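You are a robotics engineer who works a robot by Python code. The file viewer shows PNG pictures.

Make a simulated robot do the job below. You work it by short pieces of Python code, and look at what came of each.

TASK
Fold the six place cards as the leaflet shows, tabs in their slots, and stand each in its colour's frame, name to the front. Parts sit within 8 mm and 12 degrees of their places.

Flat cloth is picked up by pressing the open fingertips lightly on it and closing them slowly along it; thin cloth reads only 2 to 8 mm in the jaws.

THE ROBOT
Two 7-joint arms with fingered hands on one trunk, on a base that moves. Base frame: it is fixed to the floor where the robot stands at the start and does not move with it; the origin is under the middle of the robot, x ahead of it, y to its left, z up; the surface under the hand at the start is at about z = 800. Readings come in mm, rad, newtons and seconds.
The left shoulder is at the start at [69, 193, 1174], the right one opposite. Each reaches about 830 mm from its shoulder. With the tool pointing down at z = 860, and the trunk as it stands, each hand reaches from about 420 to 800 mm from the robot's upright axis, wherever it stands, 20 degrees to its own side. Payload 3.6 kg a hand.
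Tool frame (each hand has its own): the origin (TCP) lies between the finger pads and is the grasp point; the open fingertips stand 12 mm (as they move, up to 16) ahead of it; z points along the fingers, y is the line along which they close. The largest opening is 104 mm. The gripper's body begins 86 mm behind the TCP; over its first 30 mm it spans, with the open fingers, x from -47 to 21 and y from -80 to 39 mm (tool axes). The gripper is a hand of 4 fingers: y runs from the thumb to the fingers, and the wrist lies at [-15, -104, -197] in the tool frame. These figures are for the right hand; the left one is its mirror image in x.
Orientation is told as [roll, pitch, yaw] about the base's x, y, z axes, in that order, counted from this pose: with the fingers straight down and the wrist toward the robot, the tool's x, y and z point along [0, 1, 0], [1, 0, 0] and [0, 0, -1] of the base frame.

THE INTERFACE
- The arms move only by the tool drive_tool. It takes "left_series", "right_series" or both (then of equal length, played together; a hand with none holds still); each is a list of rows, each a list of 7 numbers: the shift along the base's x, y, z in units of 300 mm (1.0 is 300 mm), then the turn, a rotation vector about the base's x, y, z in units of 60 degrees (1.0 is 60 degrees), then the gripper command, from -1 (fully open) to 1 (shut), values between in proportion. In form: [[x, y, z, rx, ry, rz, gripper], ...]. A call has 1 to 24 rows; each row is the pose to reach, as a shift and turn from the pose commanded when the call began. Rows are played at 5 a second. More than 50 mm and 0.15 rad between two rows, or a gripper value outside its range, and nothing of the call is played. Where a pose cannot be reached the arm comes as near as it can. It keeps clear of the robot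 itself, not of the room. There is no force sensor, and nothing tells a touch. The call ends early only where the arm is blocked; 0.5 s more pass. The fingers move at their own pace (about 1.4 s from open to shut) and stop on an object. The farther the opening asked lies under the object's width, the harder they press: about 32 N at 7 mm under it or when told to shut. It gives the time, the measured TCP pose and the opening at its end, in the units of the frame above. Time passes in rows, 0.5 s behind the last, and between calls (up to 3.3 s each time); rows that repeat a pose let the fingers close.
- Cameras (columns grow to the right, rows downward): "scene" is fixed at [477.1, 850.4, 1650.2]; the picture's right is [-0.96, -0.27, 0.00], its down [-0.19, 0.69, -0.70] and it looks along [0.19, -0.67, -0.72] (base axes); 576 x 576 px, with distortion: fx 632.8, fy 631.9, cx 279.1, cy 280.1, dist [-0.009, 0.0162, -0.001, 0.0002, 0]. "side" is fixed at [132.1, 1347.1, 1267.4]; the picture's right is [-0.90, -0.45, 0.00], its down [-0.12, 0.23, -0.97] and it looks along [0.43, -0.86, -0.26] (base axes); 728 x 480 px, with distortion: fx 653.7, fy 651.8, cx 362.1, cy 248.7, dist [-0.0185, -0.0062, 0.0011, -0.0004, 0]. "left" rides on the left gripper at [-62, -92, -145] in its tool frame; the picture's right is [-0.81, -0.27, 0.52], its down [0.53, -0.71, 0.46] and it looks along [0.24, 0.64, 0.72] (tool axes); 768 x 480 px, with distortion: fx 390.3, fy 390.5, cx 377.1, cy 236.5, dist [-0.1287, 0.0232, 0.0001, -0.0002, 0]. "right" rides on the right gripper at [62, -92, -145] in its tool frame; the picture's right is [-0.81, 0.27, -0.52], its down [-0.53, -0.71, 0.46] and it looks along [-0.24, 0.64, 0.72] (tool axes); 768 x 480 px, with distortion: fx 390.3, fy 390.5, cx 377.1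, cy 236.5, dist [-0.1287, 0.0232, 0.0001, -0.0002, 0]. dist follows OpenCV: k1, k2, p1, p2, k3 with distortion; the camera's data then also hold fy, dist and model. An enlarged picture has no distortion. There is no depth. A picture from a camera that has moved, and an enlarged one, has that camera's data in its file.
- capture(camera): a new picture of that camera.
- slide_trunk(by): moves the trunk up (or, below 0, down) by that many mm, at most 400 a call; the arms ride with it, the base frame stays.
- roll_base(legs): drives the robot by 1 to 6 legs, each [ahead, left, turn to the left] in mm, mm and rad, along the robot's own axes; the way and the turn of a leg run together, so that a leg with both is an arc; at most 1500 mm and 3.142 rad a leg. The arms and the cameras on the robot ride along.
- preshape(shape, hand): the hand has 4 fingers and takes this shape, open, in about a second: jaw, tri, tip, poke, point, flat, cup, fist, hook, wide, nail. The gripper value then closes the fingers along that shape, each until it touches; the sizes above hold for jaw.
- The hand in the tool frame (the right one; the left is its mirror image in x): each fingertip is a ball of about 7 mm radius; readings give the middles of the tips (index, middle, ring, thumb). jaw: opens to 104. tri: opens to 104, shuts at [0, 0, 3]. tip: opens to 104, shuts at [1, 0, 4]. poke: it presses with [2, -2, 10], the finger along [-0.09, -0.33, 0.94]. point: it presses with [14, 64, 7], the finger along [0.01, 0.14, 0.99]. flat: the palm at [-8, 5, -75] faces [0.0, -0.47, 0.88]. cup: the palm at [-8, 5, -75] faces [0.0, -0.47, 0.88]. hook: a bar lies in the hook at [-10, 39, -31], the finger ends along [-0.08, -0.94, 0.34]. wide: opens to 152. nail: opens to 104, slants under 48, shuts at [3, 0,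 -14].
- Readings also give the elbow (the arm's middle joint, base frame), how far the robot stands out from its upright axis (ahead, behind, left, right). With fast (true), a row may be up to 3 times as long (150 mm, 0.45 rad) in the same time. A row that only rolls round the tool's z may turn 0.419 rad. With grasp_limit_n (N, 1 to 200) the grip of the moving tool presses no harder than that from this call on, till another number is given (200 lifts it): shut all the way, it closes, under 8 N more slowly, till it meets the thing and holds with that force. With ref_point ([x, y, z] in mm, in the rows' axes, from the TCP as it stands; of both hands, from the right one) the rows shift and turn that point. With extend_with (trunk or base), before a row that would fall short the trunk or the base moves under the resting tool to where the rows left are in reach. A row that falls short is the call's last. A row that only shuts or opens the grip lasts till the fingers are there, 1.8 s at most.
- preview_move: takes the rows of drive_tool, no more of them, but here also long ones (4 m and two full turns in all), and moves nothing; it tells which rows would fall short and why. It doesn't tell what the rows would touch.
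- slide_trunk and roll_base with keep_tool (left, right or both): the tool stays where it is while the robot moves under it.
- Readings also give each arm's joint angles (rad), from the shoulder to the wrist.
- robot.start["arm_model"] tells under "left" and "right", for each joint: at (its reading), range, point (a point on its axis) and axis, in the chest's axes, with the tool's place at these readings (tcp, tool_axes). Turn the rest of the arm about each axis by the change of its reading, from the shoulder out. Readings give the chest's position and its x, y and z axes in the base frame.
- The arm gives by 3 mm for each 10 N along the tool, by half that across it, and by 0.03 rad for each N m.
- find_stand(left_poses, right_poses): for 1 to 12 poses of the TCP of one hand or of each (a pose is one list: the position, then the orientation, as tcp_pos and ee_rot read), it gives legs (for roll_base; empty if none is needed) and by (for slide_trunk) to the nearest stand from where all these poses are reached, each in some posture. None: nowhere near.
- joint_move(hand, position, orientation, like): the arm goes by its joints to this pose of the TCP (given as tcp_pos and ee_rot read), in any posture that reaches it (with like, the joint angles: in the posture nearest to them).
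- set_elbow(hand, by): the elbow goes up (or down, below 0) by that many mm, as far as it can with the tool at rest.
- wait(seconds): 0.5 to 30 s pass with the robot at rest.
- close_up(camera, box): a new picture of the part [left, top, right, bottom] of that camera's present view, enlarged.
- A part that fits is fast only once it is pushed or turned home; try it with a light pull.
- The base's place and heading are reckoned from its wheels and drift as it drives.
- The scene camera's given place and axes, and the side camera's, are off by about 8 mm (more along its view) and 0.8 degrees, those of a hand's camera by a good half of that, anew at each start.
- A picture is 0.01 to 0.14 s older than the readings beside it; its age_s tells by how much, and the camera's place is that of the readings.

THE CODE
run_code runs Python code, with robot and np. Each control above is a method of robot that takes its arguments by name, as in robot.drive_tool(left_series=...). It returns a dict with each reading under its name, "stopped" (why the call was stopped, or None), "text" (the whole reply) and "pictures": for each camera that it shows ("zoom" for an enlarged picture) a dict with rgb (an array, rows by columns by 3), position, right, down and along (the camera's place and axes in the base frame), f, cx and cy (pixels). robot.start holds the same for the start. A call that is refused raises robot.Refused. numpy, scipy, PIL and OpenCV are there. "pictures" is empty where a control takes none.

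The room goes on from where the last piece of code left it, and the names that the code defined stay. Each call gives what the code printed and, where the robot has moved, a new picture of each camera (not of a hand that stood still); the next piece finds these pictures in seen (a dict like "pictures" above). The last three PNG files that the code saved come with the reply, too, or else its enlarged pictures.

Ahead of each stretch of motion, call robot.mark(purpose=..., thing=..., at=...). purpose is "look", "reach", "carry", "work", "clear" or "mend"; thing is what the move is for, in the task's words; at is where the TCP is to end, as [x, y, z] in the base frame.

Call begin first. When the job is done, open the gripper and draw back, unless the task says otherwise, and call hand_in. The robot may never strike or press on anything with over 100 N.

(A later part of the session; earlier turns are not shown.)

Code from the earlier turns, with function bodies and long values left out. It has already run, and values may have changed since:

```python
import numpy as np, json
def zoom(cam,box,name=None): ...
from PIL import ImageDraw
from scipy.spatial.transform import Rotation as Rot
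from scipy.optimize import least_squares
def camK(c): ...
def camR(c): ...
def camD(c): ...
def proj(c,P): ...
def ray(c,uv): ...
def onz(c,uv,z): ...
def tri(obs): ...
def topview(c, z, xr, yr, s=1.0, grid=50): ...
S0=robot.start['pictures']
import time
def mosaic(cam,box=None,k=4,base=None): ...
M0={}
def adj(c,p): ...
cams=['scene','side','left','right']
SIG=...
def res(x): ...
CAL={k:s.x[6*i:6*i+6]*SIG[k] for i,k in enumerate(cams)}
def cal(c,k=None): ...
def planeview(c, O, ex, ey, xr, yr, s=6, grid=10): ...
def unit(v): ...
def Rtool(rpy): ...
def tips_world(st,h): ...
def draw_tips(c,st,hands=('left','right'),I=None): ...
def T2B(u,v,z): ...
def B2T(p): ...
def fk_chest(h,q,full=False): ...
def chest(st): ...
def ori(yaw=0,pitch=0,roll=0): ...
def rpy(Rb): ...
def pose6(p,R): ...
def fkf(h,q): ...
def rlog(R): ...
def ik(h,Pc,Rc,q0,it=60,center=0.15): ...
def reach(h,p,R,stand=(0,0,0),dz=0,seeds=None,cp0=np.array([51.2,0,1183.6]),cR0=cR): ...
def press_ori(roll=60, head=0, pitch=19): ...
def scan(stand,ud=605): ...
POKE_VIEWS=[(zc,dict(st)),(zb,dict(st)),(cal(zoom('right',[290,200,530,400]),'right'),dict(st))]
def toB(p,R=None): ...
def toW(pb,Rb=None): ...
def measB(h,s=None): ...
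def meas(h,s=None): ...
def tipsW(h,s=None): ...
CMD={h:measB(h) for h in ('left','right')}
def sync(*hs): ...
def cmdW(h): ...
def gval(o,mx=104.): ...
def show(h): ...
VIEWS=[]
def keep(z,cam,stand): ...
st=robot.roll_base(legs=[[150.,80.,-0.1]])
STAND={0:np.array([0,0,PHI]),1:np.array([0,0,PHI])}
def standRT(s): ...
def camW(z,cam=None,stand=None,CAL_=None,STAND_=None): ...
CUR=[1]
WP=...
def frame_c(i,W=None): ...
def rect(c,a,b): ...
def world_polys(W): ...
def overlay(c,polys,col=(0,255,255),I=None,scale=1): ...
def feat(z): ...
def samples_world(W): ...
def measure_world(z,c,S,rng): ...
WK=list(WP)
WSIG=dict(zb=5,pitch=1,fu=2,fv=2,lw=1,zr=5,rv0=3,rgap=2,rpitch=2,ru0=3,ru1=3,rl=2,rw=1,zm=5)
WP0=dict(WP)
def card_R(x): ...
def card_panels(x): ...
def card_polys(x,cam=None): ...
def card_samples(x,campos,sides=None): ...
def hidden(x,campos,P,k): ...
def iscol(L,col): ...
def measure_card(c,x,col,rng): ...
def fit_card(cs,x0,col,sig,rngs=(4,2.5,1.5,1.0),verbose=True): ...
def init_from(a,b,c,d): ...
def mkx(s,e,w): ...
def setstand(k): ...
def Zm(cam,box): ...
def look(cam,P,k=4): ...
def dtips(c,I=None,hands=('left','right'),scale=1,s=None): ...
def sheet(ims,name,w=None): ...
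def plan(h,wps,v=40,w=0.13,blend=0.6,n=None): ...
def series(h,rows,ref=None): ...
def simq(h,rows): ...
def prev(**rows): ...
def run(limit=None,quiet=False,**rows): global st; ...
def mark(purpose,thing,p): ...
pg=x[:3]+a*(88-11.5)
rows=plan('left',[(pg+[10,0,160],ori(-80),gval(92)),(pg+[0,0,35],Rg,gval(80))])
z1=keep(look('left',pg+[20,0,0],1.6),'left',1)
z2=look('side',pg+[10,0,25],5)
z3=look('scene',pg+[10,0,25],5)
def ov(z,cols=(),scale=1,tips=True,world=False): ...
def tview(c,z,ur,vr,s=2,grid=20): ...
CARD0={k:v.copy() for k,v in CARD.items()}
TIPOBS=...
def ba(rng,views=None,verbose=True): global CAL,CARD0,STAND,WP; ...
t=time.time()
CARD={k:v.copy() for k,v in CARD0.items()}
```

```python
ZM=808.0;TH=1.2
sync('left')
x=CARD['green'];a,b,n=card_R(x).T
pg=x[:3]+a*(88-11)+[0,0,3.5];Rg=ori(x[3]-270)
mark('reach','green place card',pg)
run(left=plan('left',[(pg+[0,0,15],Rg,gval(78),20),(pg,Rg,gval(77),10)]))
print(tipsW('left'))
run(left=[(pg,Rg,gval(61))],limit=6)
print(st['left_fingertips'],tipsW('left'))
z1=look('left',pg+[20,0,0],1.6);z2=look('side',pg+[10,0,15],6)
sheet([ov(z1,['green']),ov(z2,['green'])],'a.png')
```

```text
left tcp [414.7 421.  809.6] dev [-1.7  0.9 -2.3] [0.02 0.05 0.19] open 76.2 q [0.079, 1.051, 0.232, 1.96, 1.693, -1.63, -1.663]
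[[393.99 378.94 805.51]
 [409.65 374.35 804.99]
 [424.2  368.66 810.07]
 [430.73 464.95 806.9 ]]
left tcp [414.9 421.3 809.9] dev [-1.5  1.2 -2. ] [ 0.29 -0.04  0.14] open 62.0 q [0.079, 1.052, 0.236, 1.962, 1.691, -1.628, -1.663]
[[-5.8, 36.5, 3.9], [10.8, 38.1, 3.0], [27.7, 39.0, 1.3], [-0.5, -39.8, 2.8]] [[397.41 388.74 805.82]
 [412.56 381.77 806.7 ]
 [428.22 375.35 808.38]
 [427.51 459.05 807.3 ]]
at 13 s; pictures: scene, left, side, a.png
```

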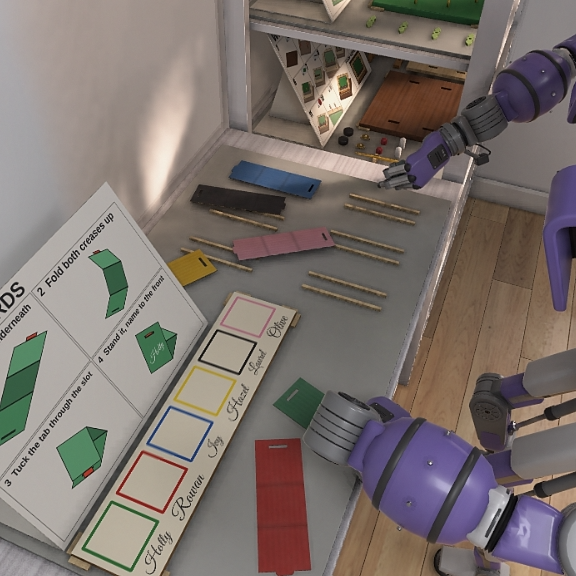

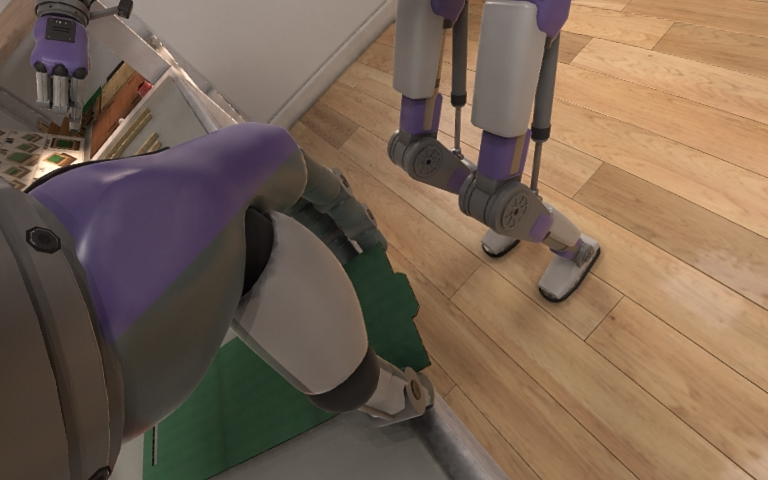

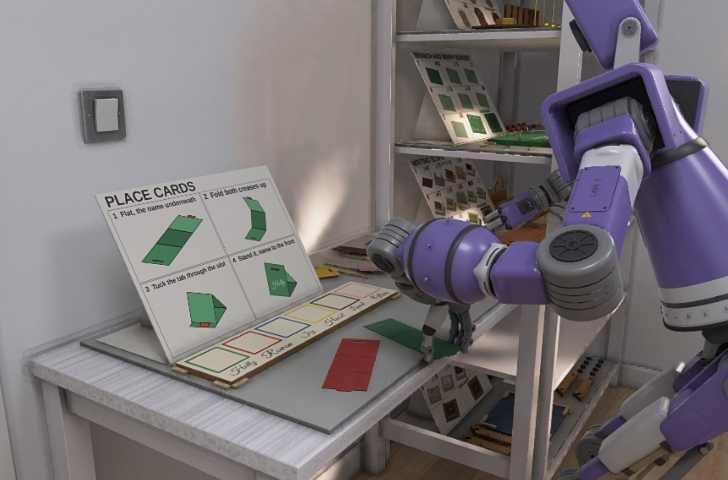

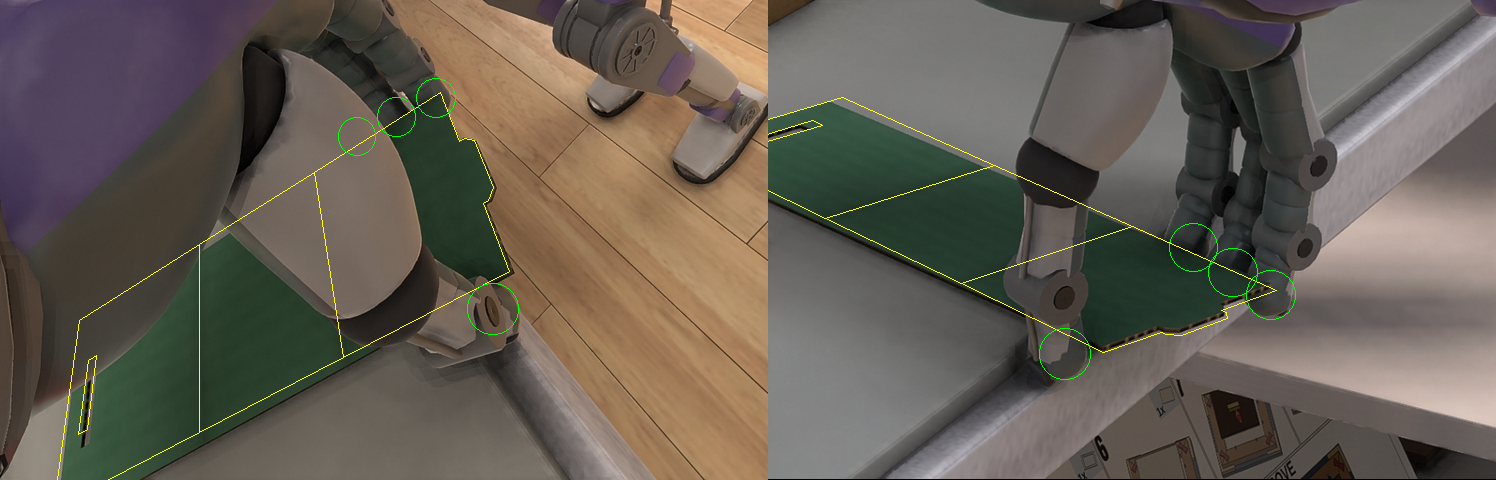

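```python
p,R=cmdW('left');CMD['left']=toB(p-np.array([2.1,-1.5,0.8]),R)
TIPOBS=TIPOBS[:4]
r=robot.capture(camera='left');print(list(r.keys()));print(r['text'][:300])
r=robot.close_up(camera='left',box=[0,0,384,240]);print(list(r.keys()))
```

```text
['stopped', 'text', 'taken', 'pictures']
taken
['stopped', 'text', '1.69 times; it has an f, cx and cy of its own', 'pictures']
at 13 s; pictures: 151_zoom.png
```

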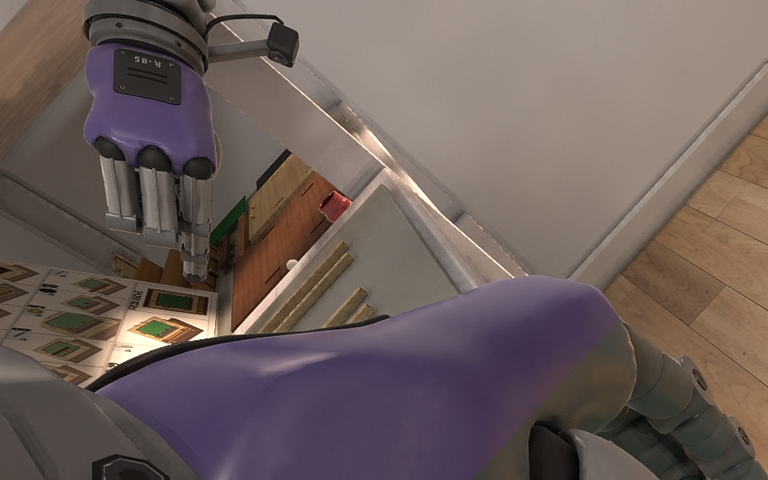

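```python
CT={}
for h in('left','right'):
    p,R=measB(h,robot.start);c=S0[h];CT[h]=(R.T@(c['position']-p),R.T@camR(c).T)
print(CT['left'][0],CT['right'][0])
def fresh(*hs):
    for h in hs or('left','right'):
        c=robot.capture(camera=h)['pictures'][h];R=camR(c).T@CT[h][1].T
        st[h+'_tcp_pos']=(c['position']-R@CT[h][0]).tolist();st[h+'_ee_rot']=rpy(R).tolist()
fresh();show('left');show('right')
mark('carry','green place card',[605,-12,822])
p,R=cmdW('left')
run(left=plan('left',[(p+[0,0,25],None,None,10)]));fresh();show('left')
print(st['left_fingertips'])
z1=look('left',pg+[40,-15,25],1.3);z2=look('side',pg+[60,-20,25],4);z3=look('scene',pg+[80,-20,25],4)
x0=CARD['green']+[0,3,24,-1.5,0,0,0,0]
xg=fit_card([camW(z) for z in(z1,z2,z3)],x0,'green',[5,5,5,5,5,5,.3,.3],rngs=(6,4,2.5,1.5,1))
sheet([ov(z1,[xg]),ov(z2,[xg])],'a.png')
```

```text
[ -61.7   -90.46 -144.99] [  62.5   -90.65 -146.39]
left tcp [415.3 422.  812. ] dev [1.  0.4 0.9] [-0.06  0.09  0.13] open 62.0 q [0.079, 1.052, 0.236, 1.962, 1.691, -1.628, -1.663]
right tcp [ 576.6 -123.2  879.8] dev [ 2.4 -1.   0.1] [ 0.21  0.06 -0.06] open 0.1 q [0.517, 1.464, -0.67, 2.32, 0.133, -0.18, -0.211]
left tcp [414.  420.5 836.5] dev [-0.3 -1.1  0.4] [0.13 0.02 0.19] open 62.0 q [0.058, 1.075, 0.309, 2.007, 1.742, -1.663, -1.616]
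left tcp [414.4 422.4 836.5] dev [0.1 0.8 0.4] [-0.11  0.17  0.1 ] open 62.0 q [0.058, 1.075, 0.309, 2.007, 1.742, -1.663, -1.616]
[[-5.1, 37.9, 3.7], [11.3, 38.3, 4.3], [27.7, 39.0, 1.3], [-0.5, -39.8, 2.8]]
green [489.61 398.38 832.91 161.5   -2.61   0.5    0.46   0.57] n [33, 78, 38] inl 0.91 sd [0.14 0.12 0.11 0.09 0.21 0.1  0.31 0.4 ]
at 14 s; pictures: scene, left, side, a.png
```

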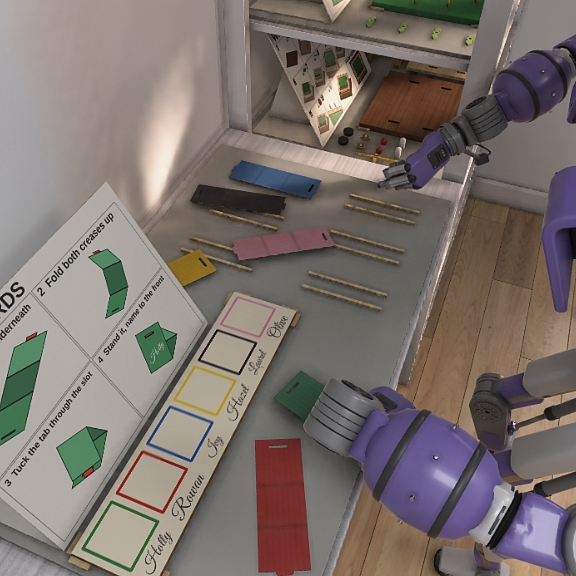

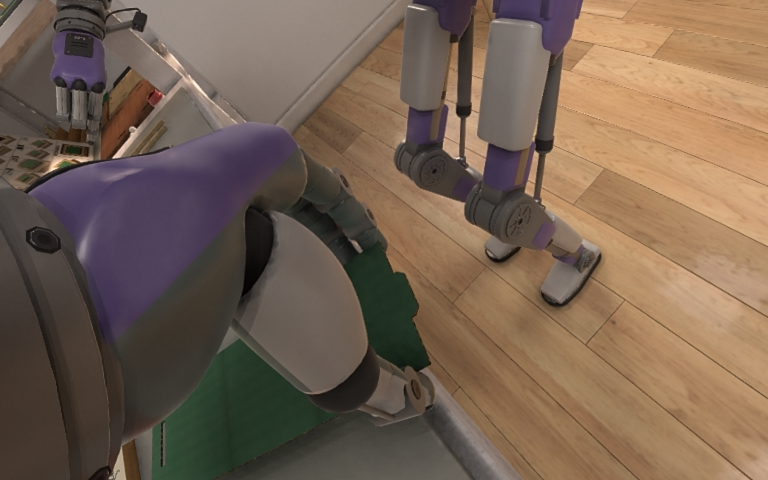

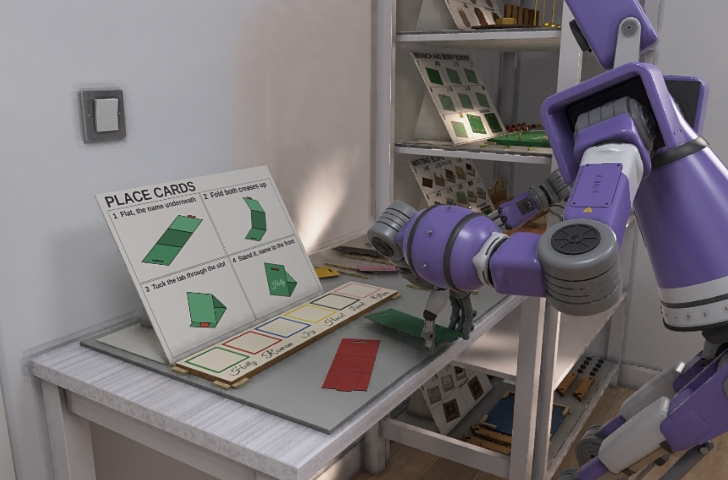

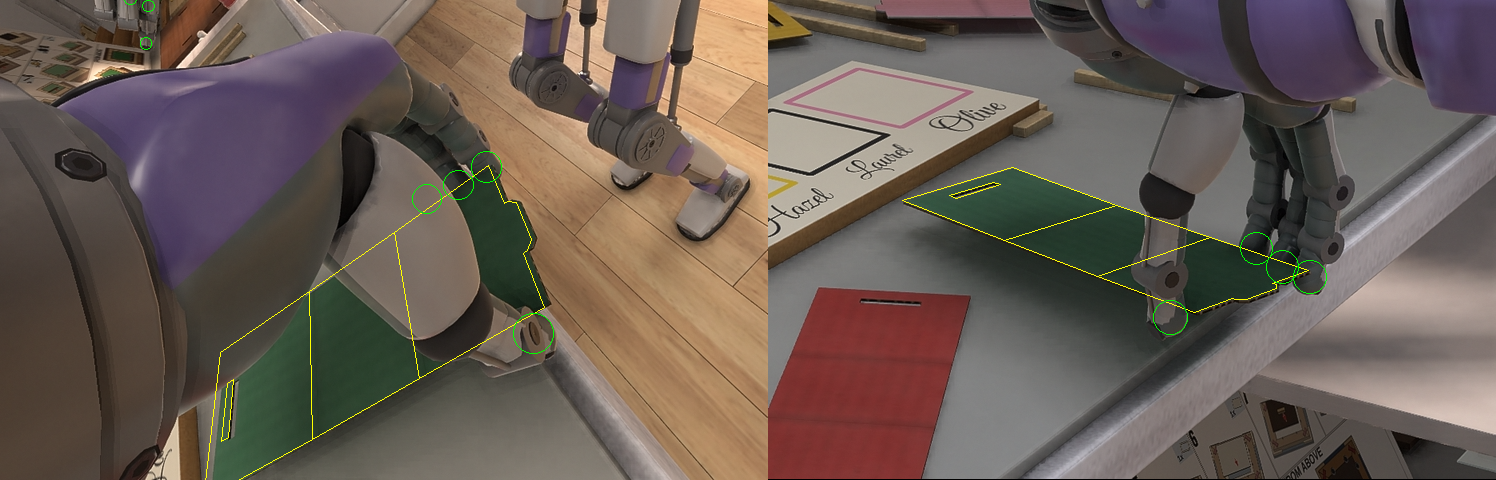

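```python
print(st['text'].split('\n')[1:3])
import re
def parse(s,key):
    return np.array(json.loads(re.search(key+r': (\[.*\])',s['text']).group(1)))
for h in('left','right'):
    p,R=parse(st,h+'_tcp_pos'),Rtool(parse(st,h+'_ee_rot'))
    for nm,c in (('st',st['pictures'].get(h)),('seen',seen.get(h)),('cap',robot.capture(camera=h)['pictures'][h])):
        if c is not None: print(h,nm,c['position'],R.T@(c['position']-p),np.degrees(rlog(R.T@camR(c).T@CT[h][1].T)))
    cp,cR_=chest(st);P,Rr=fk_chest(h,st[h+'_joint angles']);print('fk',cp+cR_@P-p)
for z in VIEWS:
    if z['st'] and z['cam'] in('left','right'):
        p,R=measB(z['cam'],z['st']);print(z['cam'],R.T@(z['position']-p))
```

```text
['left_tcp_pos: [458.1, 374.7, 836.5]', 'left_ee_rot: [-0.001, 0.002, -2.012]']
left seen [442.2 485.  981.4] [ -61.62  -93.24 -144.65] [-0.27 -0.07  0.09]
left cap [442.2 485.  981.4] [ -61.62  -93.24 -144.65] [-0.27 -0.07  0.09]
fk [1.27 0.   0.47]
right seen [ 396.4 -255.   912.4] [  61.3   -91.77 -144.07] [-0.07 -0.05 -0.  ]
right cap [ 396.4 -255.   912.4] [  61.3   -91.77 -144.07] [-0.07 -0.05 -0.  ]
fk [-0.25  0.49 -0.03]
right [  61.1   -92.98 -146.56]
left [ -62.23  -90.43 -144.79]
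right [  61.26  -91.56 -144.24]
left [ -62.07  -91.77 -146.28]
at 14 s; pictures: none, as the robot has not moved
```

```python
CT={'left':(np.array([-62,-92,-145.]),CT['left'][1]),'right':(np.array([62,-92,-145.]),CT['right'][1])}
p,R=cmdW('right');CMD['right']=toB(p+[1.2,-0.5,0.2],R)
pR,RR=cmdW('right')
z1=look('side',pR+[-30,0,20],6);z2=look('scene',pR+[-30,0,20],6);z3=look('right',pR+[-10,-10,10],2.2)
SK={'itip':(2.6,0.7,3),'idip':(4.5,7,-12),'ipip':(7,15,-35),'imcp':(10,21,-79),'mpip':(-10,27,-37),'mdip':(-9.5,3,-32),'mtip':(-9,-2.4,-47),'mmcp':(-13,28,-82),
'rpip':(-27,17,-39),'rdip':(-26,-5,-40),'rtip':(-25,-7,-56),'rmcp':(-36,22,-80),'ttip':(6.8,-3.1,-41.3),'tip':(10,-18,-27),'tmcp':(8,-44,-47),'tcmc':(0,-45,-100)}
BON=[('itip','idip'),('idip','ipip'),('ipip','imcp'),('mtip','mdip'),('mdip','mpip'),('mpip','mmcp'),('rtip','rdip'),('rdip','rpip'),('rpip','rmcp'),('ttip','tip'),('tip','tmcp'),('tmcp','tcmc')]
def dsk(z,p,R,SK=SK,scale=1):
    c=camW(z);I=overlay(c,[],scale=scale);d=ImageDraw.Draw(I)
    uv={k:(proj(c,p+R@np.array(v))[0]+.5)*scale for k,v in SK.items()}
    for a,b in BON:d.line([tuple(uv[a]),tuple(uv[b])],fill=(0,255,0))
    for k,(u,v) in uv.items(): d.ellipse([u-2,v-2,u+2,v+2],fill=(255,255,0));d.text((u+3,v),k,fill=(255,255,0))
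    return I
sheet([dsk(z1,pR,RR,scale=1.2),dsk(z2,pR,RR)],'a.png');sheet([dsk(z3,pR,RR)],'b.png')
```

```text
at 14 s; pictures: a.png, b.png
```

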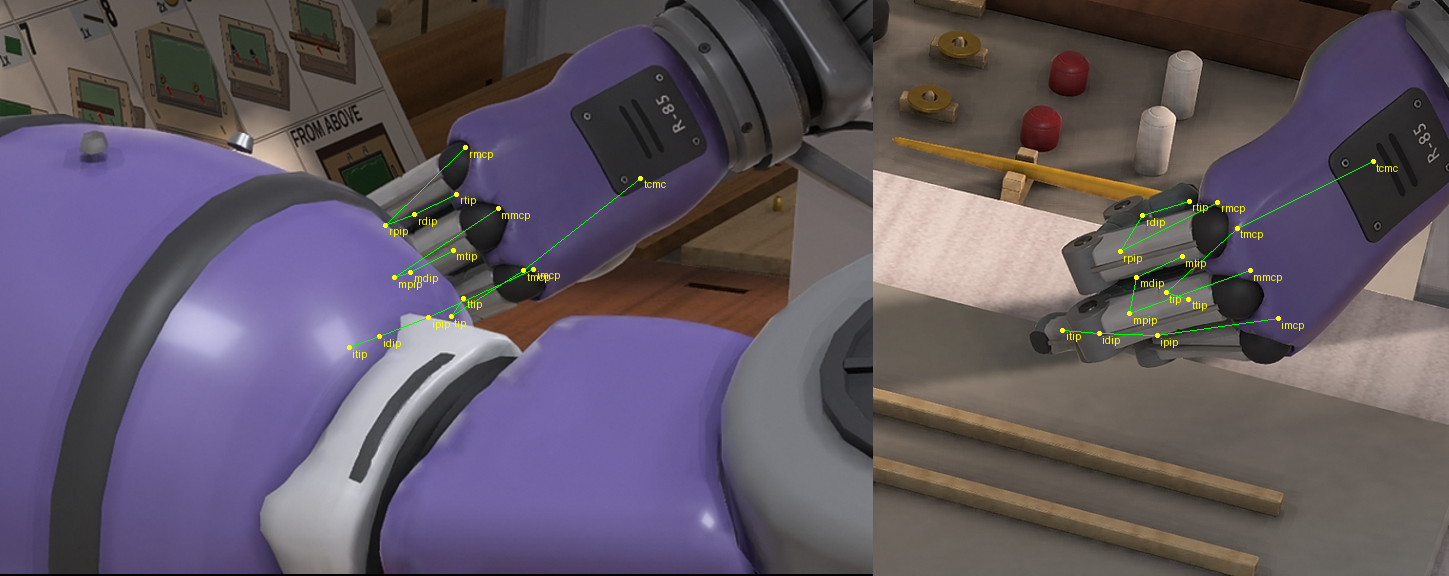

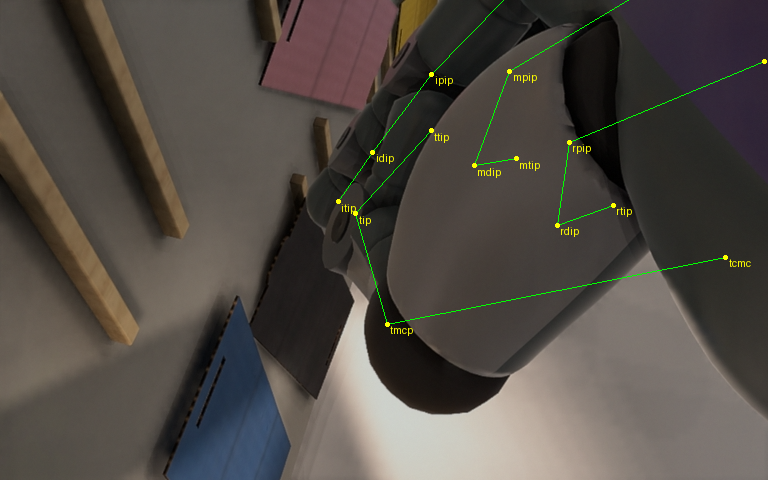

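```python
c1,c2,c3=camW(z1),camW(z2),camW(z3)
for k,o in {'mpip':[(c1,(295,240)),(c2,(219,325))],'rpip':[(c1,(290,188)),(c2,(210,262))],'mmcp':[(c1,(405,187)),(c2,(366,297))],'rmcp':[(c1,(382,133)),(c2,(340,228))],'imcp':[(c1,(432,236)),(c2,(393,345))],'ipip':[(c1,(345,265)),(c2,(285,348)),(c3,(430,68))]}.items():
    X,e=tri(o);SK[k]=tuple(RR.T@(X-pR));print(k,RR.T@(X-pR),e)
# thumb joints from the first poke picture and the own camera
zc0,s0=POKE_VIEWS[0];p0,R0r=measB('right',s0);zr0=POKE_VIEWS[2][0]
for k,o in {'tip':[(zc0,(350,392)),(zr0,(290,258))],'tmcp':[(zc0,(445,345)),(zr0,(350,370))]}.items():
    X,e=tri(o);print(k,R0r.T@(X-p0),e)
```

```text
mpip [-13.19  33.8  -26.37] [0.7, 0.7]
rpip [-32.66  27.75 -31.99] [0.1, 0.1]
mmcp [ -9.99  37.56 -79.64] [0.1, 0.1]
rmcp [-33.07  32.58 -80.29] [0.1, 0.1]
imcp [ 11.9   32.35 -77.1 ] [0.0, 0.0]
ipip [  7.04  18.89 -33.7 ] [2.4, 3.0, 1.1]
tip [  8.56 -14.37 -21.73] [1.4, 1.4]
tmcp [  5.66 -40.88 -45.95] [0.1, 0.1]
at 14 s; pictures: none, as the robot has not moved
```

```python
SK.update(mpip=(-12,31,-27),rpip=(-31,25,-31),mdip=(-10,4,-29),rdip=(-27,-1,-37),tip=(10,-17,-24),tmcp=(6,-43,-48),ipip=(7,17,-34),idip=(4.5,7,-11),imcp=(11,31,-77),mmcp=(-10,36,-80),rmcp=(-33,32,-80))
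RAD=dict(itip=7,idip=8.5,ipip=9.5,imcp=12,mpip=11,mdip=9,mtip=7,mmcp=12,rpip=11,rdip=9,rtip=7,rmcp=12,ttip=8,tip=10,tmcp=13,tcmc=17)
SPH=[]
for a,b in BON:
    for f in(0,.33,.66,1): SPH.append(np.r_[np.array(SK[a])*(1-f)+np.array(SK[b])*f,RAD[a]*(1-f)+RAD[b]*f])
SPH.append([62,-92,-150,24]);SPH.append([-15,-104,-197,60]);SPH.append([-15,-70,-152,45]);SPH=np.array(SPH)
sw=[]
for th in np.radians(np.arange(20,123,2)):
    for r in np.arange(0,72.1,2): sw.append([-30-r*np.cos(th),r*np.sin(th)])
for th in np.radians(np.arange(20,131,2)):
    for r in np.arange(0,60.1,2): sw.append([30+r*np.cos(th),r*np.sin(th)])
from scipy.spatial import cKDTree
SW=cKDTree(np.array(sw))
def press_clear(R,delta,s0,ud=565,vd=69):
    tip=np.array([ud-34+delta,vd-s0,ZM+TH+7]);P=tip+(SPH[:,:3]-SK['itip'])@R.T;r=SPH[:,3]
    d2=np.maximum(SW.query(np.c_[vd-P[:,1],P[:,2]-ZM-.6])[0]-1,0);du=np.maximum(ud-34-P[:,0],0)
    cs=np.hypot(d2,du)-r
    cm=np.hypot(np.maximum(P[:,2]-ZM,0),np.maximum(430-P[:,0],0))-r;cm[:2]=9
    cr=np.min([np.sqrt(np.maximum(np.abs(P[:,1]-v)-3.5,0)**2+np.maximum(P[:,2]-815,0)**2+np.maximum(495-P[:,0],0)**2) for v in(144.5,108.5,19.4,-16.5,-105.6,-141.5)],0)-r
    return cs.min(),cm.min(),cr.min(),tip-R@np.array(SK['itip']),P[-2]
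out=[]
for roll in(45,50,55,60,65,70):
    for head in(-20,-10,0,10,20,30):
        for pitch in(-10,0,10,20):
            for s0 in(-6,-3,0,3,6):
                R=press_ori(roll,head,pitch);c=press_clear(R,10,s0);out.append((min(c[0],c[1]+1,c[2]+1),roll,head,pitch,s0,c))
out.sort(key=lambda o:-o[0])
cp,cR_=chest(st)
for o in out[:14]:
    R=press_ori(*o[1:4]);pb,Rb=toB(o[5][3],R);q,ep,er,mg,pts=ik('right',cR_.T@(pb-cp),cR_.T@Rb,st['right_joint angles'])
    print(o[1:5],np.round(o[5][:3],1),'wrist',o[5][4].round(),'ik',round(ep),q,toW(cp+cR_@pts[3]).round())
```

```text
(70, 20, -10, -6) [3.3 1.4 4.8] wrist [380. -56. 906.] ik 0 [ 0.53  0.78 -0.97  2.22 -0.23 -0.39 -0.69] [ 238. -307.  935.]
(70, 20, -10, -3) [4.2 1.4 3.4] wrist [380. -59. 906.] ik 0 [ 0.53  0.79 -0.96  2.22 -0.23 -0.38 -0.68] [ 237. -310.  937.]
(70, 20, -10, 0) [4.2 1.4 2.1] wrist [380. -62. 906.] ik 0 [ 0.52  0.8  -0.96  2.22 -0.23 -0.38 -0.67] [ 236. -312.  939.]
(70, 20, -10, 3) [4.2 1.4 1.4] wrist [380. -65. 906.] ik 0 [ 0.52  0.81 -0.95  2.22 -0.23 -0.37 -0.67] [ 236. -314.  941.]
(70, 20, -10, 6) [4.2 1.4 1.1] wrist [380. -68. 906.] ik 0 [ 0.52  0.82 -0.95  2.22 -0.23 -0.36 -0.66] [ 235. -317.  943.]
(70, 10, 0, -6) [3.  0.5 2.5] wrist [380. -60. 901.] ik 0 [ 0.5   0.77 -0.93  2.2  -0.25 -0.33 -0.63] [ 231. -306.  934.]
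(70, 10, 0, -3) [3.4 0.5 1.6] wrist [380. -63. 901.] ik 0 [ 0.49  0.78 -0.93  2.2  -0.26 -0.33 -0.62] [ 231. -309.  936.]
(70, 10, 0, 0) [3.4 0.5 0.3] wrist [380. -66. 901.] ik 0 [ 0.49  0.79 -0.93  2.21 -0.26 -0.32 -0.61] [ 230. -311.  938.]
(65, 20, -10, 0) [0.8 2.6 6.1] wrist [388. -59. 923.] ik 0 [ 0.61  0.82 -1.01  2.26 -0.08 -0.48 -0.71] [ 256. -316.  946.]
(65, 20, -10, -6) [0.8 2.6 8.6] wrist [388. -53. 923.] ik 0 [ 0.62  0.8  -1.02  2.25 -0.08 -0.5  -0.72] [ 258. -312.  942.]
(65, 20, -10, -3) [0.8 2.6 7.1] wrist [388. -56. 923.] ik 0 [ 0.62  0.81 -1.02  2.25 -0.08 -0.49 -0.72] [ 257. -314.  944.]
(65, 20, -10, 3) [0.8 2.6 5.4] wrist [388. -62. 923.] ik 0 [ 0.61  0.83 -1.01  2.26 -0.08 -0.47 -0.71] [ 255. -319.  948.]
(65, 20, -10, 6) [0.8 2.6 3.9] wrist [388. -65. 923.] ik 0 [ 0.61  0.84 -1.    2.26 -0.07 -0.47 -0.71] [ 254. -321.  950.]
(70, 10, 0, 3) [ 3.4  0.5 -0.5] wrist [380. -69. 901.] ik 0 [ 0.49  0.8  -0.92  2.21 -0.26 -0.31 -0.61] [ 229. -313.  940.]
at 14 s; pictures: none, as the robot has not moved
```

```python
def best_pose(h):
    """average of commanded pose, last reading and hand-camera pose (free air only)"""
    pc,Rc=cmdW(h);pr,Rr=toW(parse(st,h+'_tcp_pos'),Rtool(parse(st,h+'_ee_rot')));fresh(h);pk,Rk=meas(h)
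    return (2*pc+pr+pk)/4,Rot.from_matrix([Rc,Rc,Rr,Rk]).mean().as_matrix()
def in_hand(x,p,R): return R.T@(x[:3]-p),R.T@card_R(x)
def hand_for(ih,pc,Rc):
    R=Rc@ih[1].T; return np.array(pc,float)-R@ih[0],R
def card_at(ih,p,R,f=(0,0)): return np.r_[p+R@ih[0],Rot.from_matrix(R@ih[1]).as_euler('ZYX',degrees=True),f]
def Rc_(yaw,pitch=0,roll=0): return card_R([0,0,0,yaw,pitch,roll])
IH=in_hand(xg,*best_pose('left'))
UD,VD=565.,69.
pl,Rl=hand_for(IH,[UD,VD,820],Rc_(-90,-2.6))
print(pl,np.degrees(rpy(Rl)))
p,R=cmdW('left')
rows=plan('left',[(p+[15,-30,30],ori(-95),None),(pl+[-10,70,45],ori(-12),None),(pl+[0,0,16],Rl,None,25)],v=35,w=0.11)
prev(left=rows)
mark('carry','green place card',pl)
run(left=rows);fresh();show('left')
z1=look('left',[UD,VD,830],1.2);z2=look('side',[UD,VD,830],4.5);z3=look('scene',[UD,VD,830],3.5)
x0=card_at(IH,*cmdW('left'));print(x0)
xg=fit_card([camW(z) for z in(z2,z3)],x0,'green',[4,4,4,3,3,3,.3,.3])
sheet([ov(z1,[xg],world=True),ov(z2,[xg])],'a.png');sheet([ov(z3,[xg])],'b.png')
```

```text
[567.35  -9.76 823.35] [-0.04  0.49 -0.78]
sim left: err 0.0 margin (np.float64(0.06), 4) q [ 0.94 -0.05 -1.    1.9  -0.18 -1.83  0.93] elbow [361. 241. 902.]
21 rows: every row is in reach | left fingertips at the last pose, as now bent (base frame): [[602.0, -81.0, 835.0], [604.0, -64.0, 835.0], [607.0, -48.0, 839.0], [525.0, -66.0, 837.0]]
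left tcp [567.5 -10.9 839.7] dev [ 0.1 -1.1  0.4] [ 0.15 -0.2  -0.01] open 61.9 q [0.979, -0.028, -1.031, 1.89, -0.14, -1.833, 0.976]
left tcp [571.5 -10.5 840.9] dev [ 4.2 -0.8  1.6] [ 0.2  -0.4  -0.05] open 61.9 q [0.979, -0.028, -1.031, 1.89, -0.14, -1.833, 0.976]
[565.   69.  836.  -90.   -2.6   0.    0.    0. ]
green [571.04  65.85 834.97 -89.61  -3.14   0.09   0.25   0.39] n [86, 90] inl 0.97 sd [0.1  0.2  0.17 0.09 0.31 0.13 0.44 0.58]
at 19 s; pictures: scene, left, side, a.png, b.png
```

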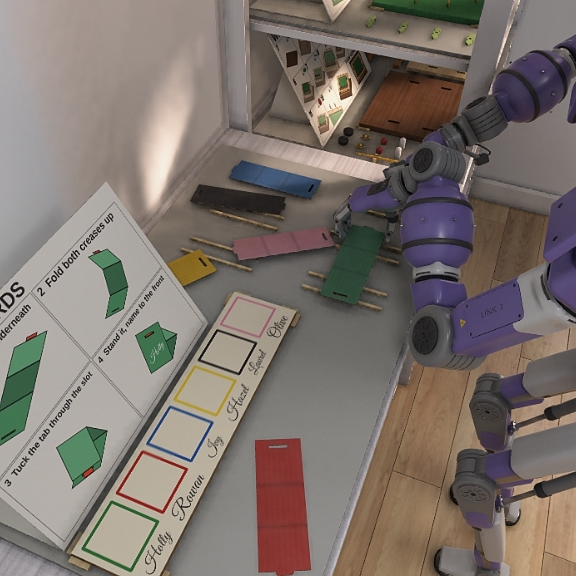

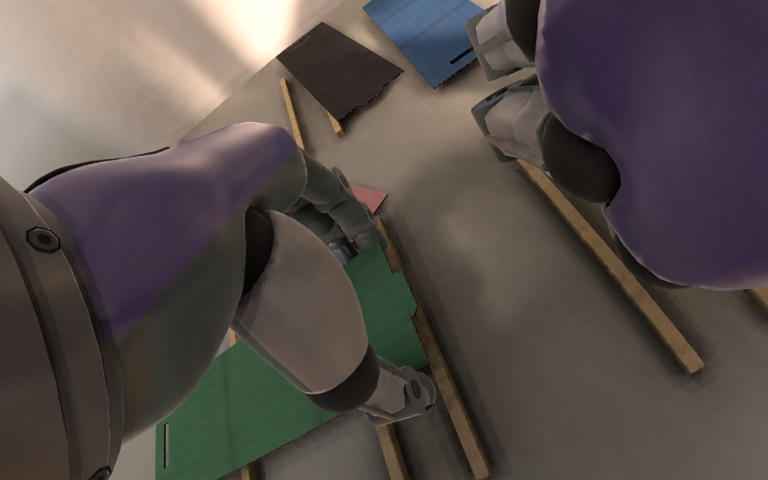

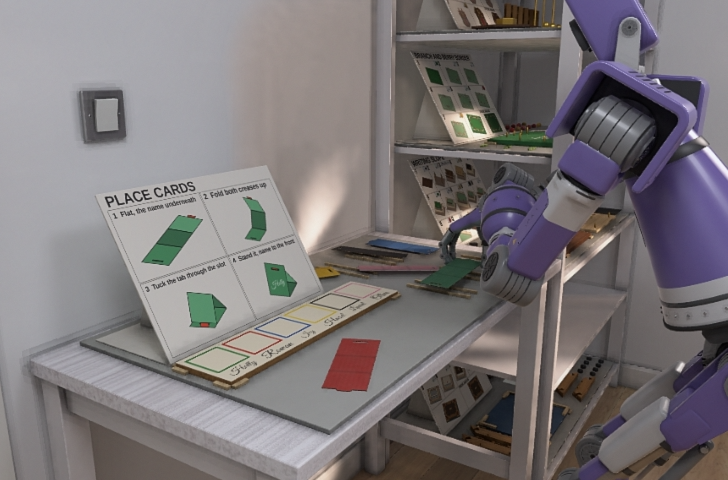

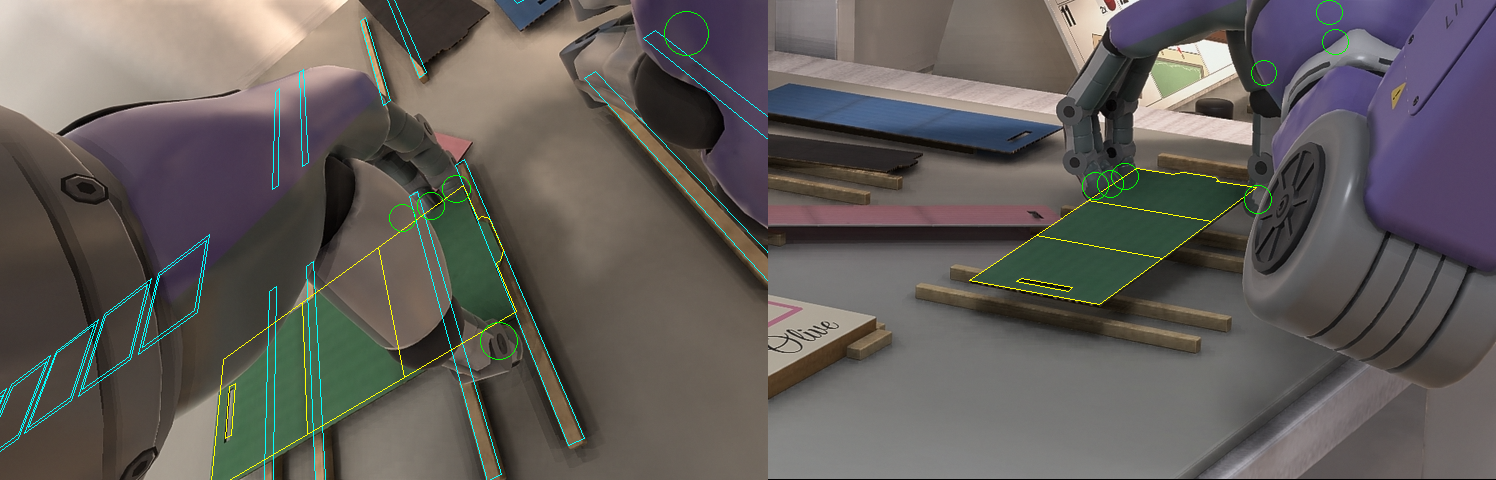

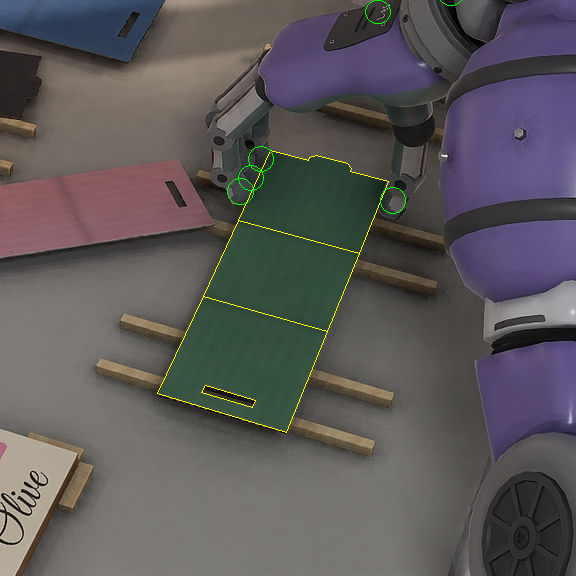

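```python
print(st['text'])
for nm,c in (('seen',seen['left']),('cap',robot.capture(camera='left')['pictures']['left']),('z1',z1)):
    R=camR(c).T@CT['left'][1].T;print(nm,toW(c['position']-R@CT['left'][0]),c['age_s'])
cp,cR_=chest(st);P,Rr=fk_chest('left',st['left_joint angles']);print('fk',toW(cp+cR_@P))
def localize(z,rng=(3,1.5),verbose=True):
    """pose of a hand-camera picture refined on rails and frames"""
    feat(z);c0=camW(z);S=samples_world(WP);d=np.zeros(6);sg=np.r_[1.5,1.5,1.5,[np.radians(.2)]*3]
    for r in rng:
        m=measure_world(z,adj(c0,d*sg),S,r)
        if m is None: return c0
        d=least_squares(lambda d:np.r_[d,((proj(adj(c0,d*sg),S[m[0],:3])-m[1])*m[2]).sum(1)/m[3]],d,loss='cauchy',f_scale=1.5).x
    c=adj(c0,d*sg)
    if verbose: print('localize',z['cam'],len(m[0]),(c['position']-c0['position']).round(1),np.degrees(d*sg)[3:].round(2))
    return c
cl=localize(z1)
fit_card([cl],xg,'green',[4,4,4,3,3,3,.3,.3]);
```

```text
time_s: 18.5
left_tcp_pos: [564.6, -70.6, 839.7]
left_ee_rot: [0.002, 0.005, -0.121]
left_opening: 61.9
left_shape: jaw
left_fingertips: [[-5.1, 37.9, 3.7], [11.3, 38.3, 4.3], [27.7, 39.0, 1.3], [-0.5, -39.8, 2.8]]
left_joint angles: [0.979, -0.028, -1.031, 1.89, -0.14, -1.833, 0.976]
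left_elbow: [396.7, 208.5, 904.3]
right_tcp_pos: [559.3, -181.9, 879.8]
right_ee_rot: [-0.96, 0.001, 1.453]
right_opening: 0.1
right_shape: poke
right_fingertips: [[2.6, 0.7, 3.0], [-9.0, -2.4, -47.0], [-25.1, -7.1, -56.0], [6.8, -3.1, -41.3]]
right_joint angles: [0.517, 1.463, -0.67, 2.318, 0.133, -0.18, -0.213]
right_elbow: [193.4, -436.3, 1122.5]
left joints allow a turn about the tool's z of: [4.189, -0.524]
trunk travel left (down, up): [-407.0, 129.0]
robot x, y, heading: [151.1, 71.7, -0.104]
stands out: [498.0, 260.0, 260.0, 570.0]
chest position: [202.3, 67.0, 1183.1]
chest axes: [[0.8805, -0.0942, -0.4645], [0.1064, 0.9943, 0.0], [0.4619, -0.0494, 0.8856]]
seen [571.52 -10.53 840.94] 0.017
cap [571.52 -10.53 840.94] 0.017
z1 [571.52 -10.53 840.94] 0.017
fk [569.25  -9.94 839.5 ]
localize left 66 [-0.7 -0.9  0.2] [-0.01  0.09  0.16]
green [568.98  66.2  835.14 -89.61  -3.08  -0.03   0.31   0.41] n [52] inl 1.0 sd [0.38 0.37 0.69 0.17 0.29 0.44 0.31 0.29]
at 19 s; pictures: none, as the robot has not moved
```

```python
UD=563.
p,R=cmdW('left');pl=p+[UD-570.3,VD-66.0,-15];Rl=Rot.from_euler('z',-0.4,degrees=True).as_matrix()@R
mark('carry','green place card',pl)
run(left=plan('left',[(pl+[0,0,5],Rl,None,12),(pl,Rl,None,6)]))
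mark('clear','green place card',pl+[0,0,40])
run(left=[(pl,Rl,gval(77))])
run(left=plan('left',[(pl+[0,0,30],Rl,None,20)]));fresh();show('left')
z1=look('left',[UD,VD,830],1.2);z2=look('side',[UD,VD,820],4.5);z3=look('scene',[UD,VD,820],3.5)
xg=fit_card([camW(z) for z in(z2,z3)],[UD,VD,815.6,-90,0,0,0,0],'green',[4,4,1,3,1,1,.3,.3])
sheet([ov(z2,[xg]),ov(z3,[xg])],'a.png')
```

```text
left tcp [560.5  -8.1 827.8] dev [ 0.5 -1.4  3.5] [-0.08 -0.54  0.1 ] open 61.8 q [0.942, -0.003, -1.049, 1.908, -0.162, -1.799, 0.99]
left tcp [560.2  -8.5 825.8] dev [ 0.1 -1.7  1.5] [-0.02 -0.43  0.1 ] open 77.6 q [0.941, -0.002, -1.051, 1.908, -0.161, -1.801, 0.99]
left tcp [559.6  -6.4 855.2] dev [-0.4  0.4  0.9] [ 0.16 -0.03  0.16] open 75.4 q [0.976, -0.035, -1.019, 1.95, -0.143, -1.892, 0.953]
left tcp [561.   -6.5 856.6] dev [0.9 0.3 2.2] [ 0.16 -0.14  0.1 ] open 75.4 q [0.976, -0.035, -1.019, 1.95, -0.143, -1.892, 0.953]
green [562.21  65.79 815.45 -90.37   0.13   0.25   0.07   0.88] n [82, 90] inl 0.98 sd [0.09 0.19 0.13 0.07 0.19 0.12 0.25 0.38]
at 22 s; pictures: scene, left, side, a.png
```

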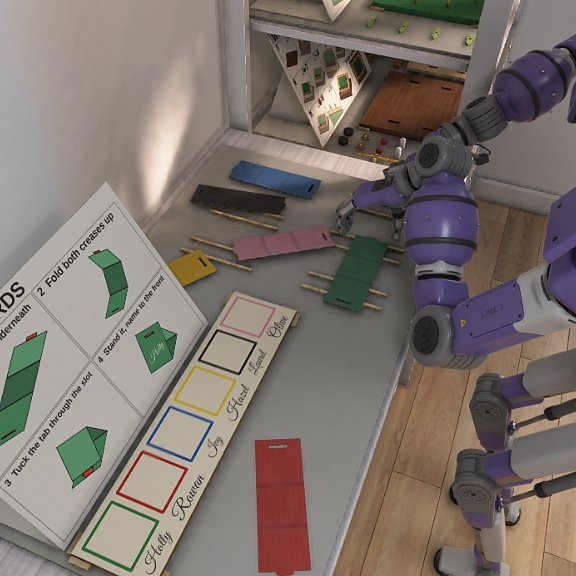

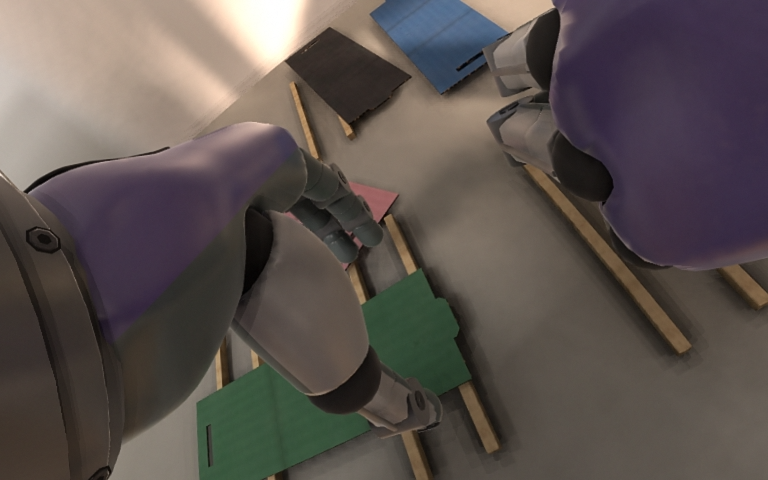

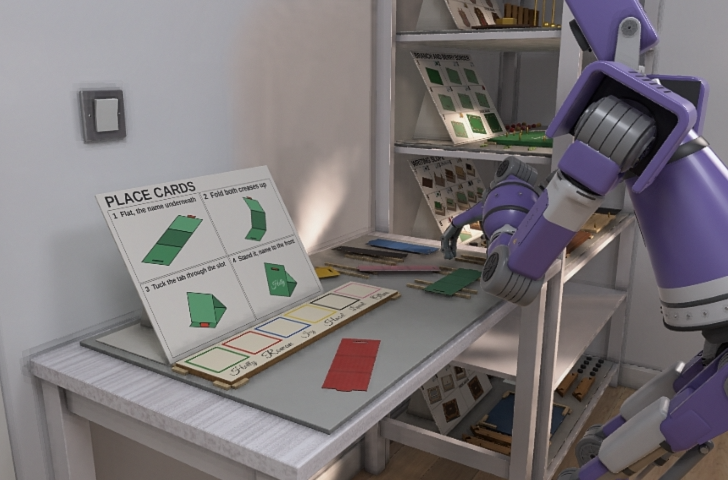

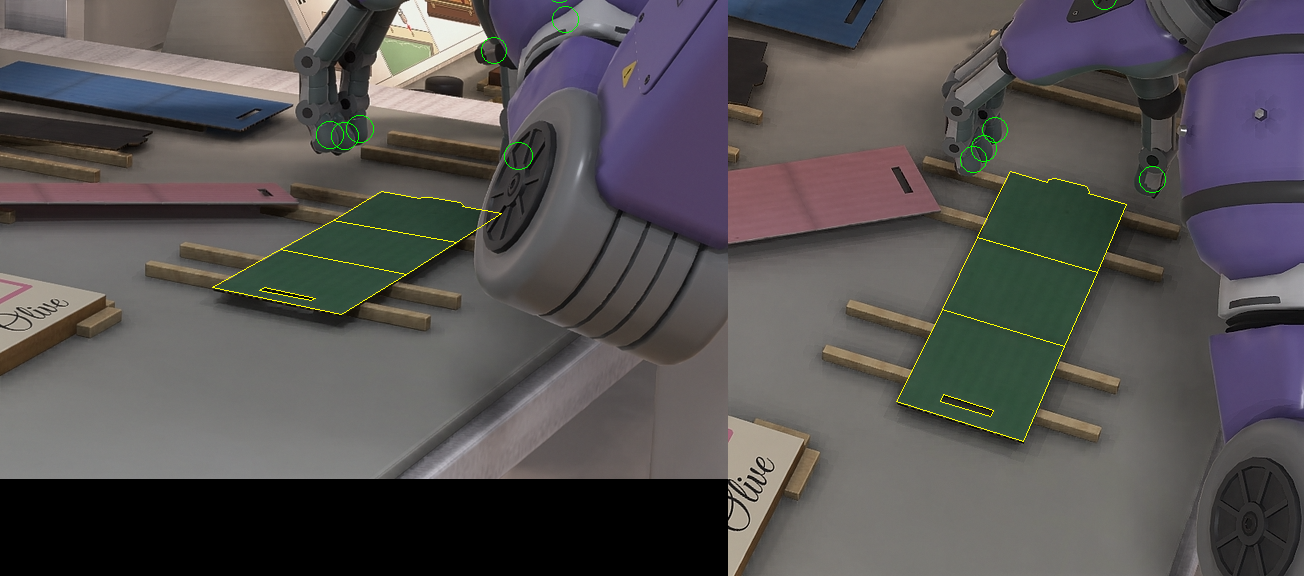

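```python
p,R=cmdW('left');CMD['left']=toB(p+[0.7,-0.3,0.9],R)
for a in((64,22,-12),(66,22,-12),(62,20,-10),(64,28,-16)):
    print(a,[np.round(press_clear(press_ori(*a),8.5,s0,562.2,65.8)[:3],1) for s0 in(-3,0,3)])
RP=press_ori(65,22,-12)
def rtcp(tip,R=None): return np.array(tip,float)-(RP if R is None else R)@np.array(SK['itip'])
CARD['green']=xg
tipP=np.array([xg[0]-34+8.5,xg[1]+1,816.2])
rl=plan('left',[([570,20,930],ori(-35,-5),gval(90)),([572,45,935],ori(-90,-15),-1)],v=35,w=0.12)
rr=plan('right',[(None,None,None),(rtcp(tipP+[-15,-110,55]),press_ori(60,10,-5),None,20),(rtcp(tipP+[-8,-10,35]),RP,None),(rtcp(tipP+[0,0,14]),RP,None,12)],v=30)
rr=[rr[0]]*0+[(cmdW('right')[0],cmdW('right')[1],1.)]*4+rr
prev(left=rl,right=rr)
```

```text
(64, 22, -12) [array([1.9, 2.7, 7.2]), array([1.9, 2.7, 6.4]), array([1.9, 2.7, 4.6])]
(66, 22, -12) [array([3.3, 2.4, 5.6]), array([3.3, 2.4, 5. ]), array([3.3, 2.4, 3.4])]
(62, 20, -10) [array([0.2, 3. , 8.4]), array([0.2, 3. , 7.2]), array([0.2, 3. , 5.5])]
(64, 28, -16) [array([3.5, 2.5, 7.7]), array([3.5, 2.5, 6.3]), array([3.5, 2.5, 4.6])]
sim left: err 0.0 margin (np.float64(0.12), 6) q [ 1.55  0.28 -1.04  1.8   1.25 -1.64 -0.26] elbow [ 487.  343. 1041.]
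sim right: err 0.0 margin (np.float64(0.03), 4) q [ 0.64  0.85 -1.04  2.31 -0.1  -0.53 -0.68] elbow [ 262. -323.  955.]
17 rows: every row is in reach | left fingertips at the last pose, as now bent (base frame): [[564.0, -58.0, 919.0], [581.0, -59.0, 919.0], [597.0, -63.0, 923.0], [580.0, 30.0, 944.0]] | right fingertips at the last pose, as now bent (base frame): [[541.0, 11.0, 830.0], [500.0, 6.0, 862.0], [500.0, 3.0, 880.0], [499.0, 4.0, 845.0]]
at 22 s; pictures: scene, side
```

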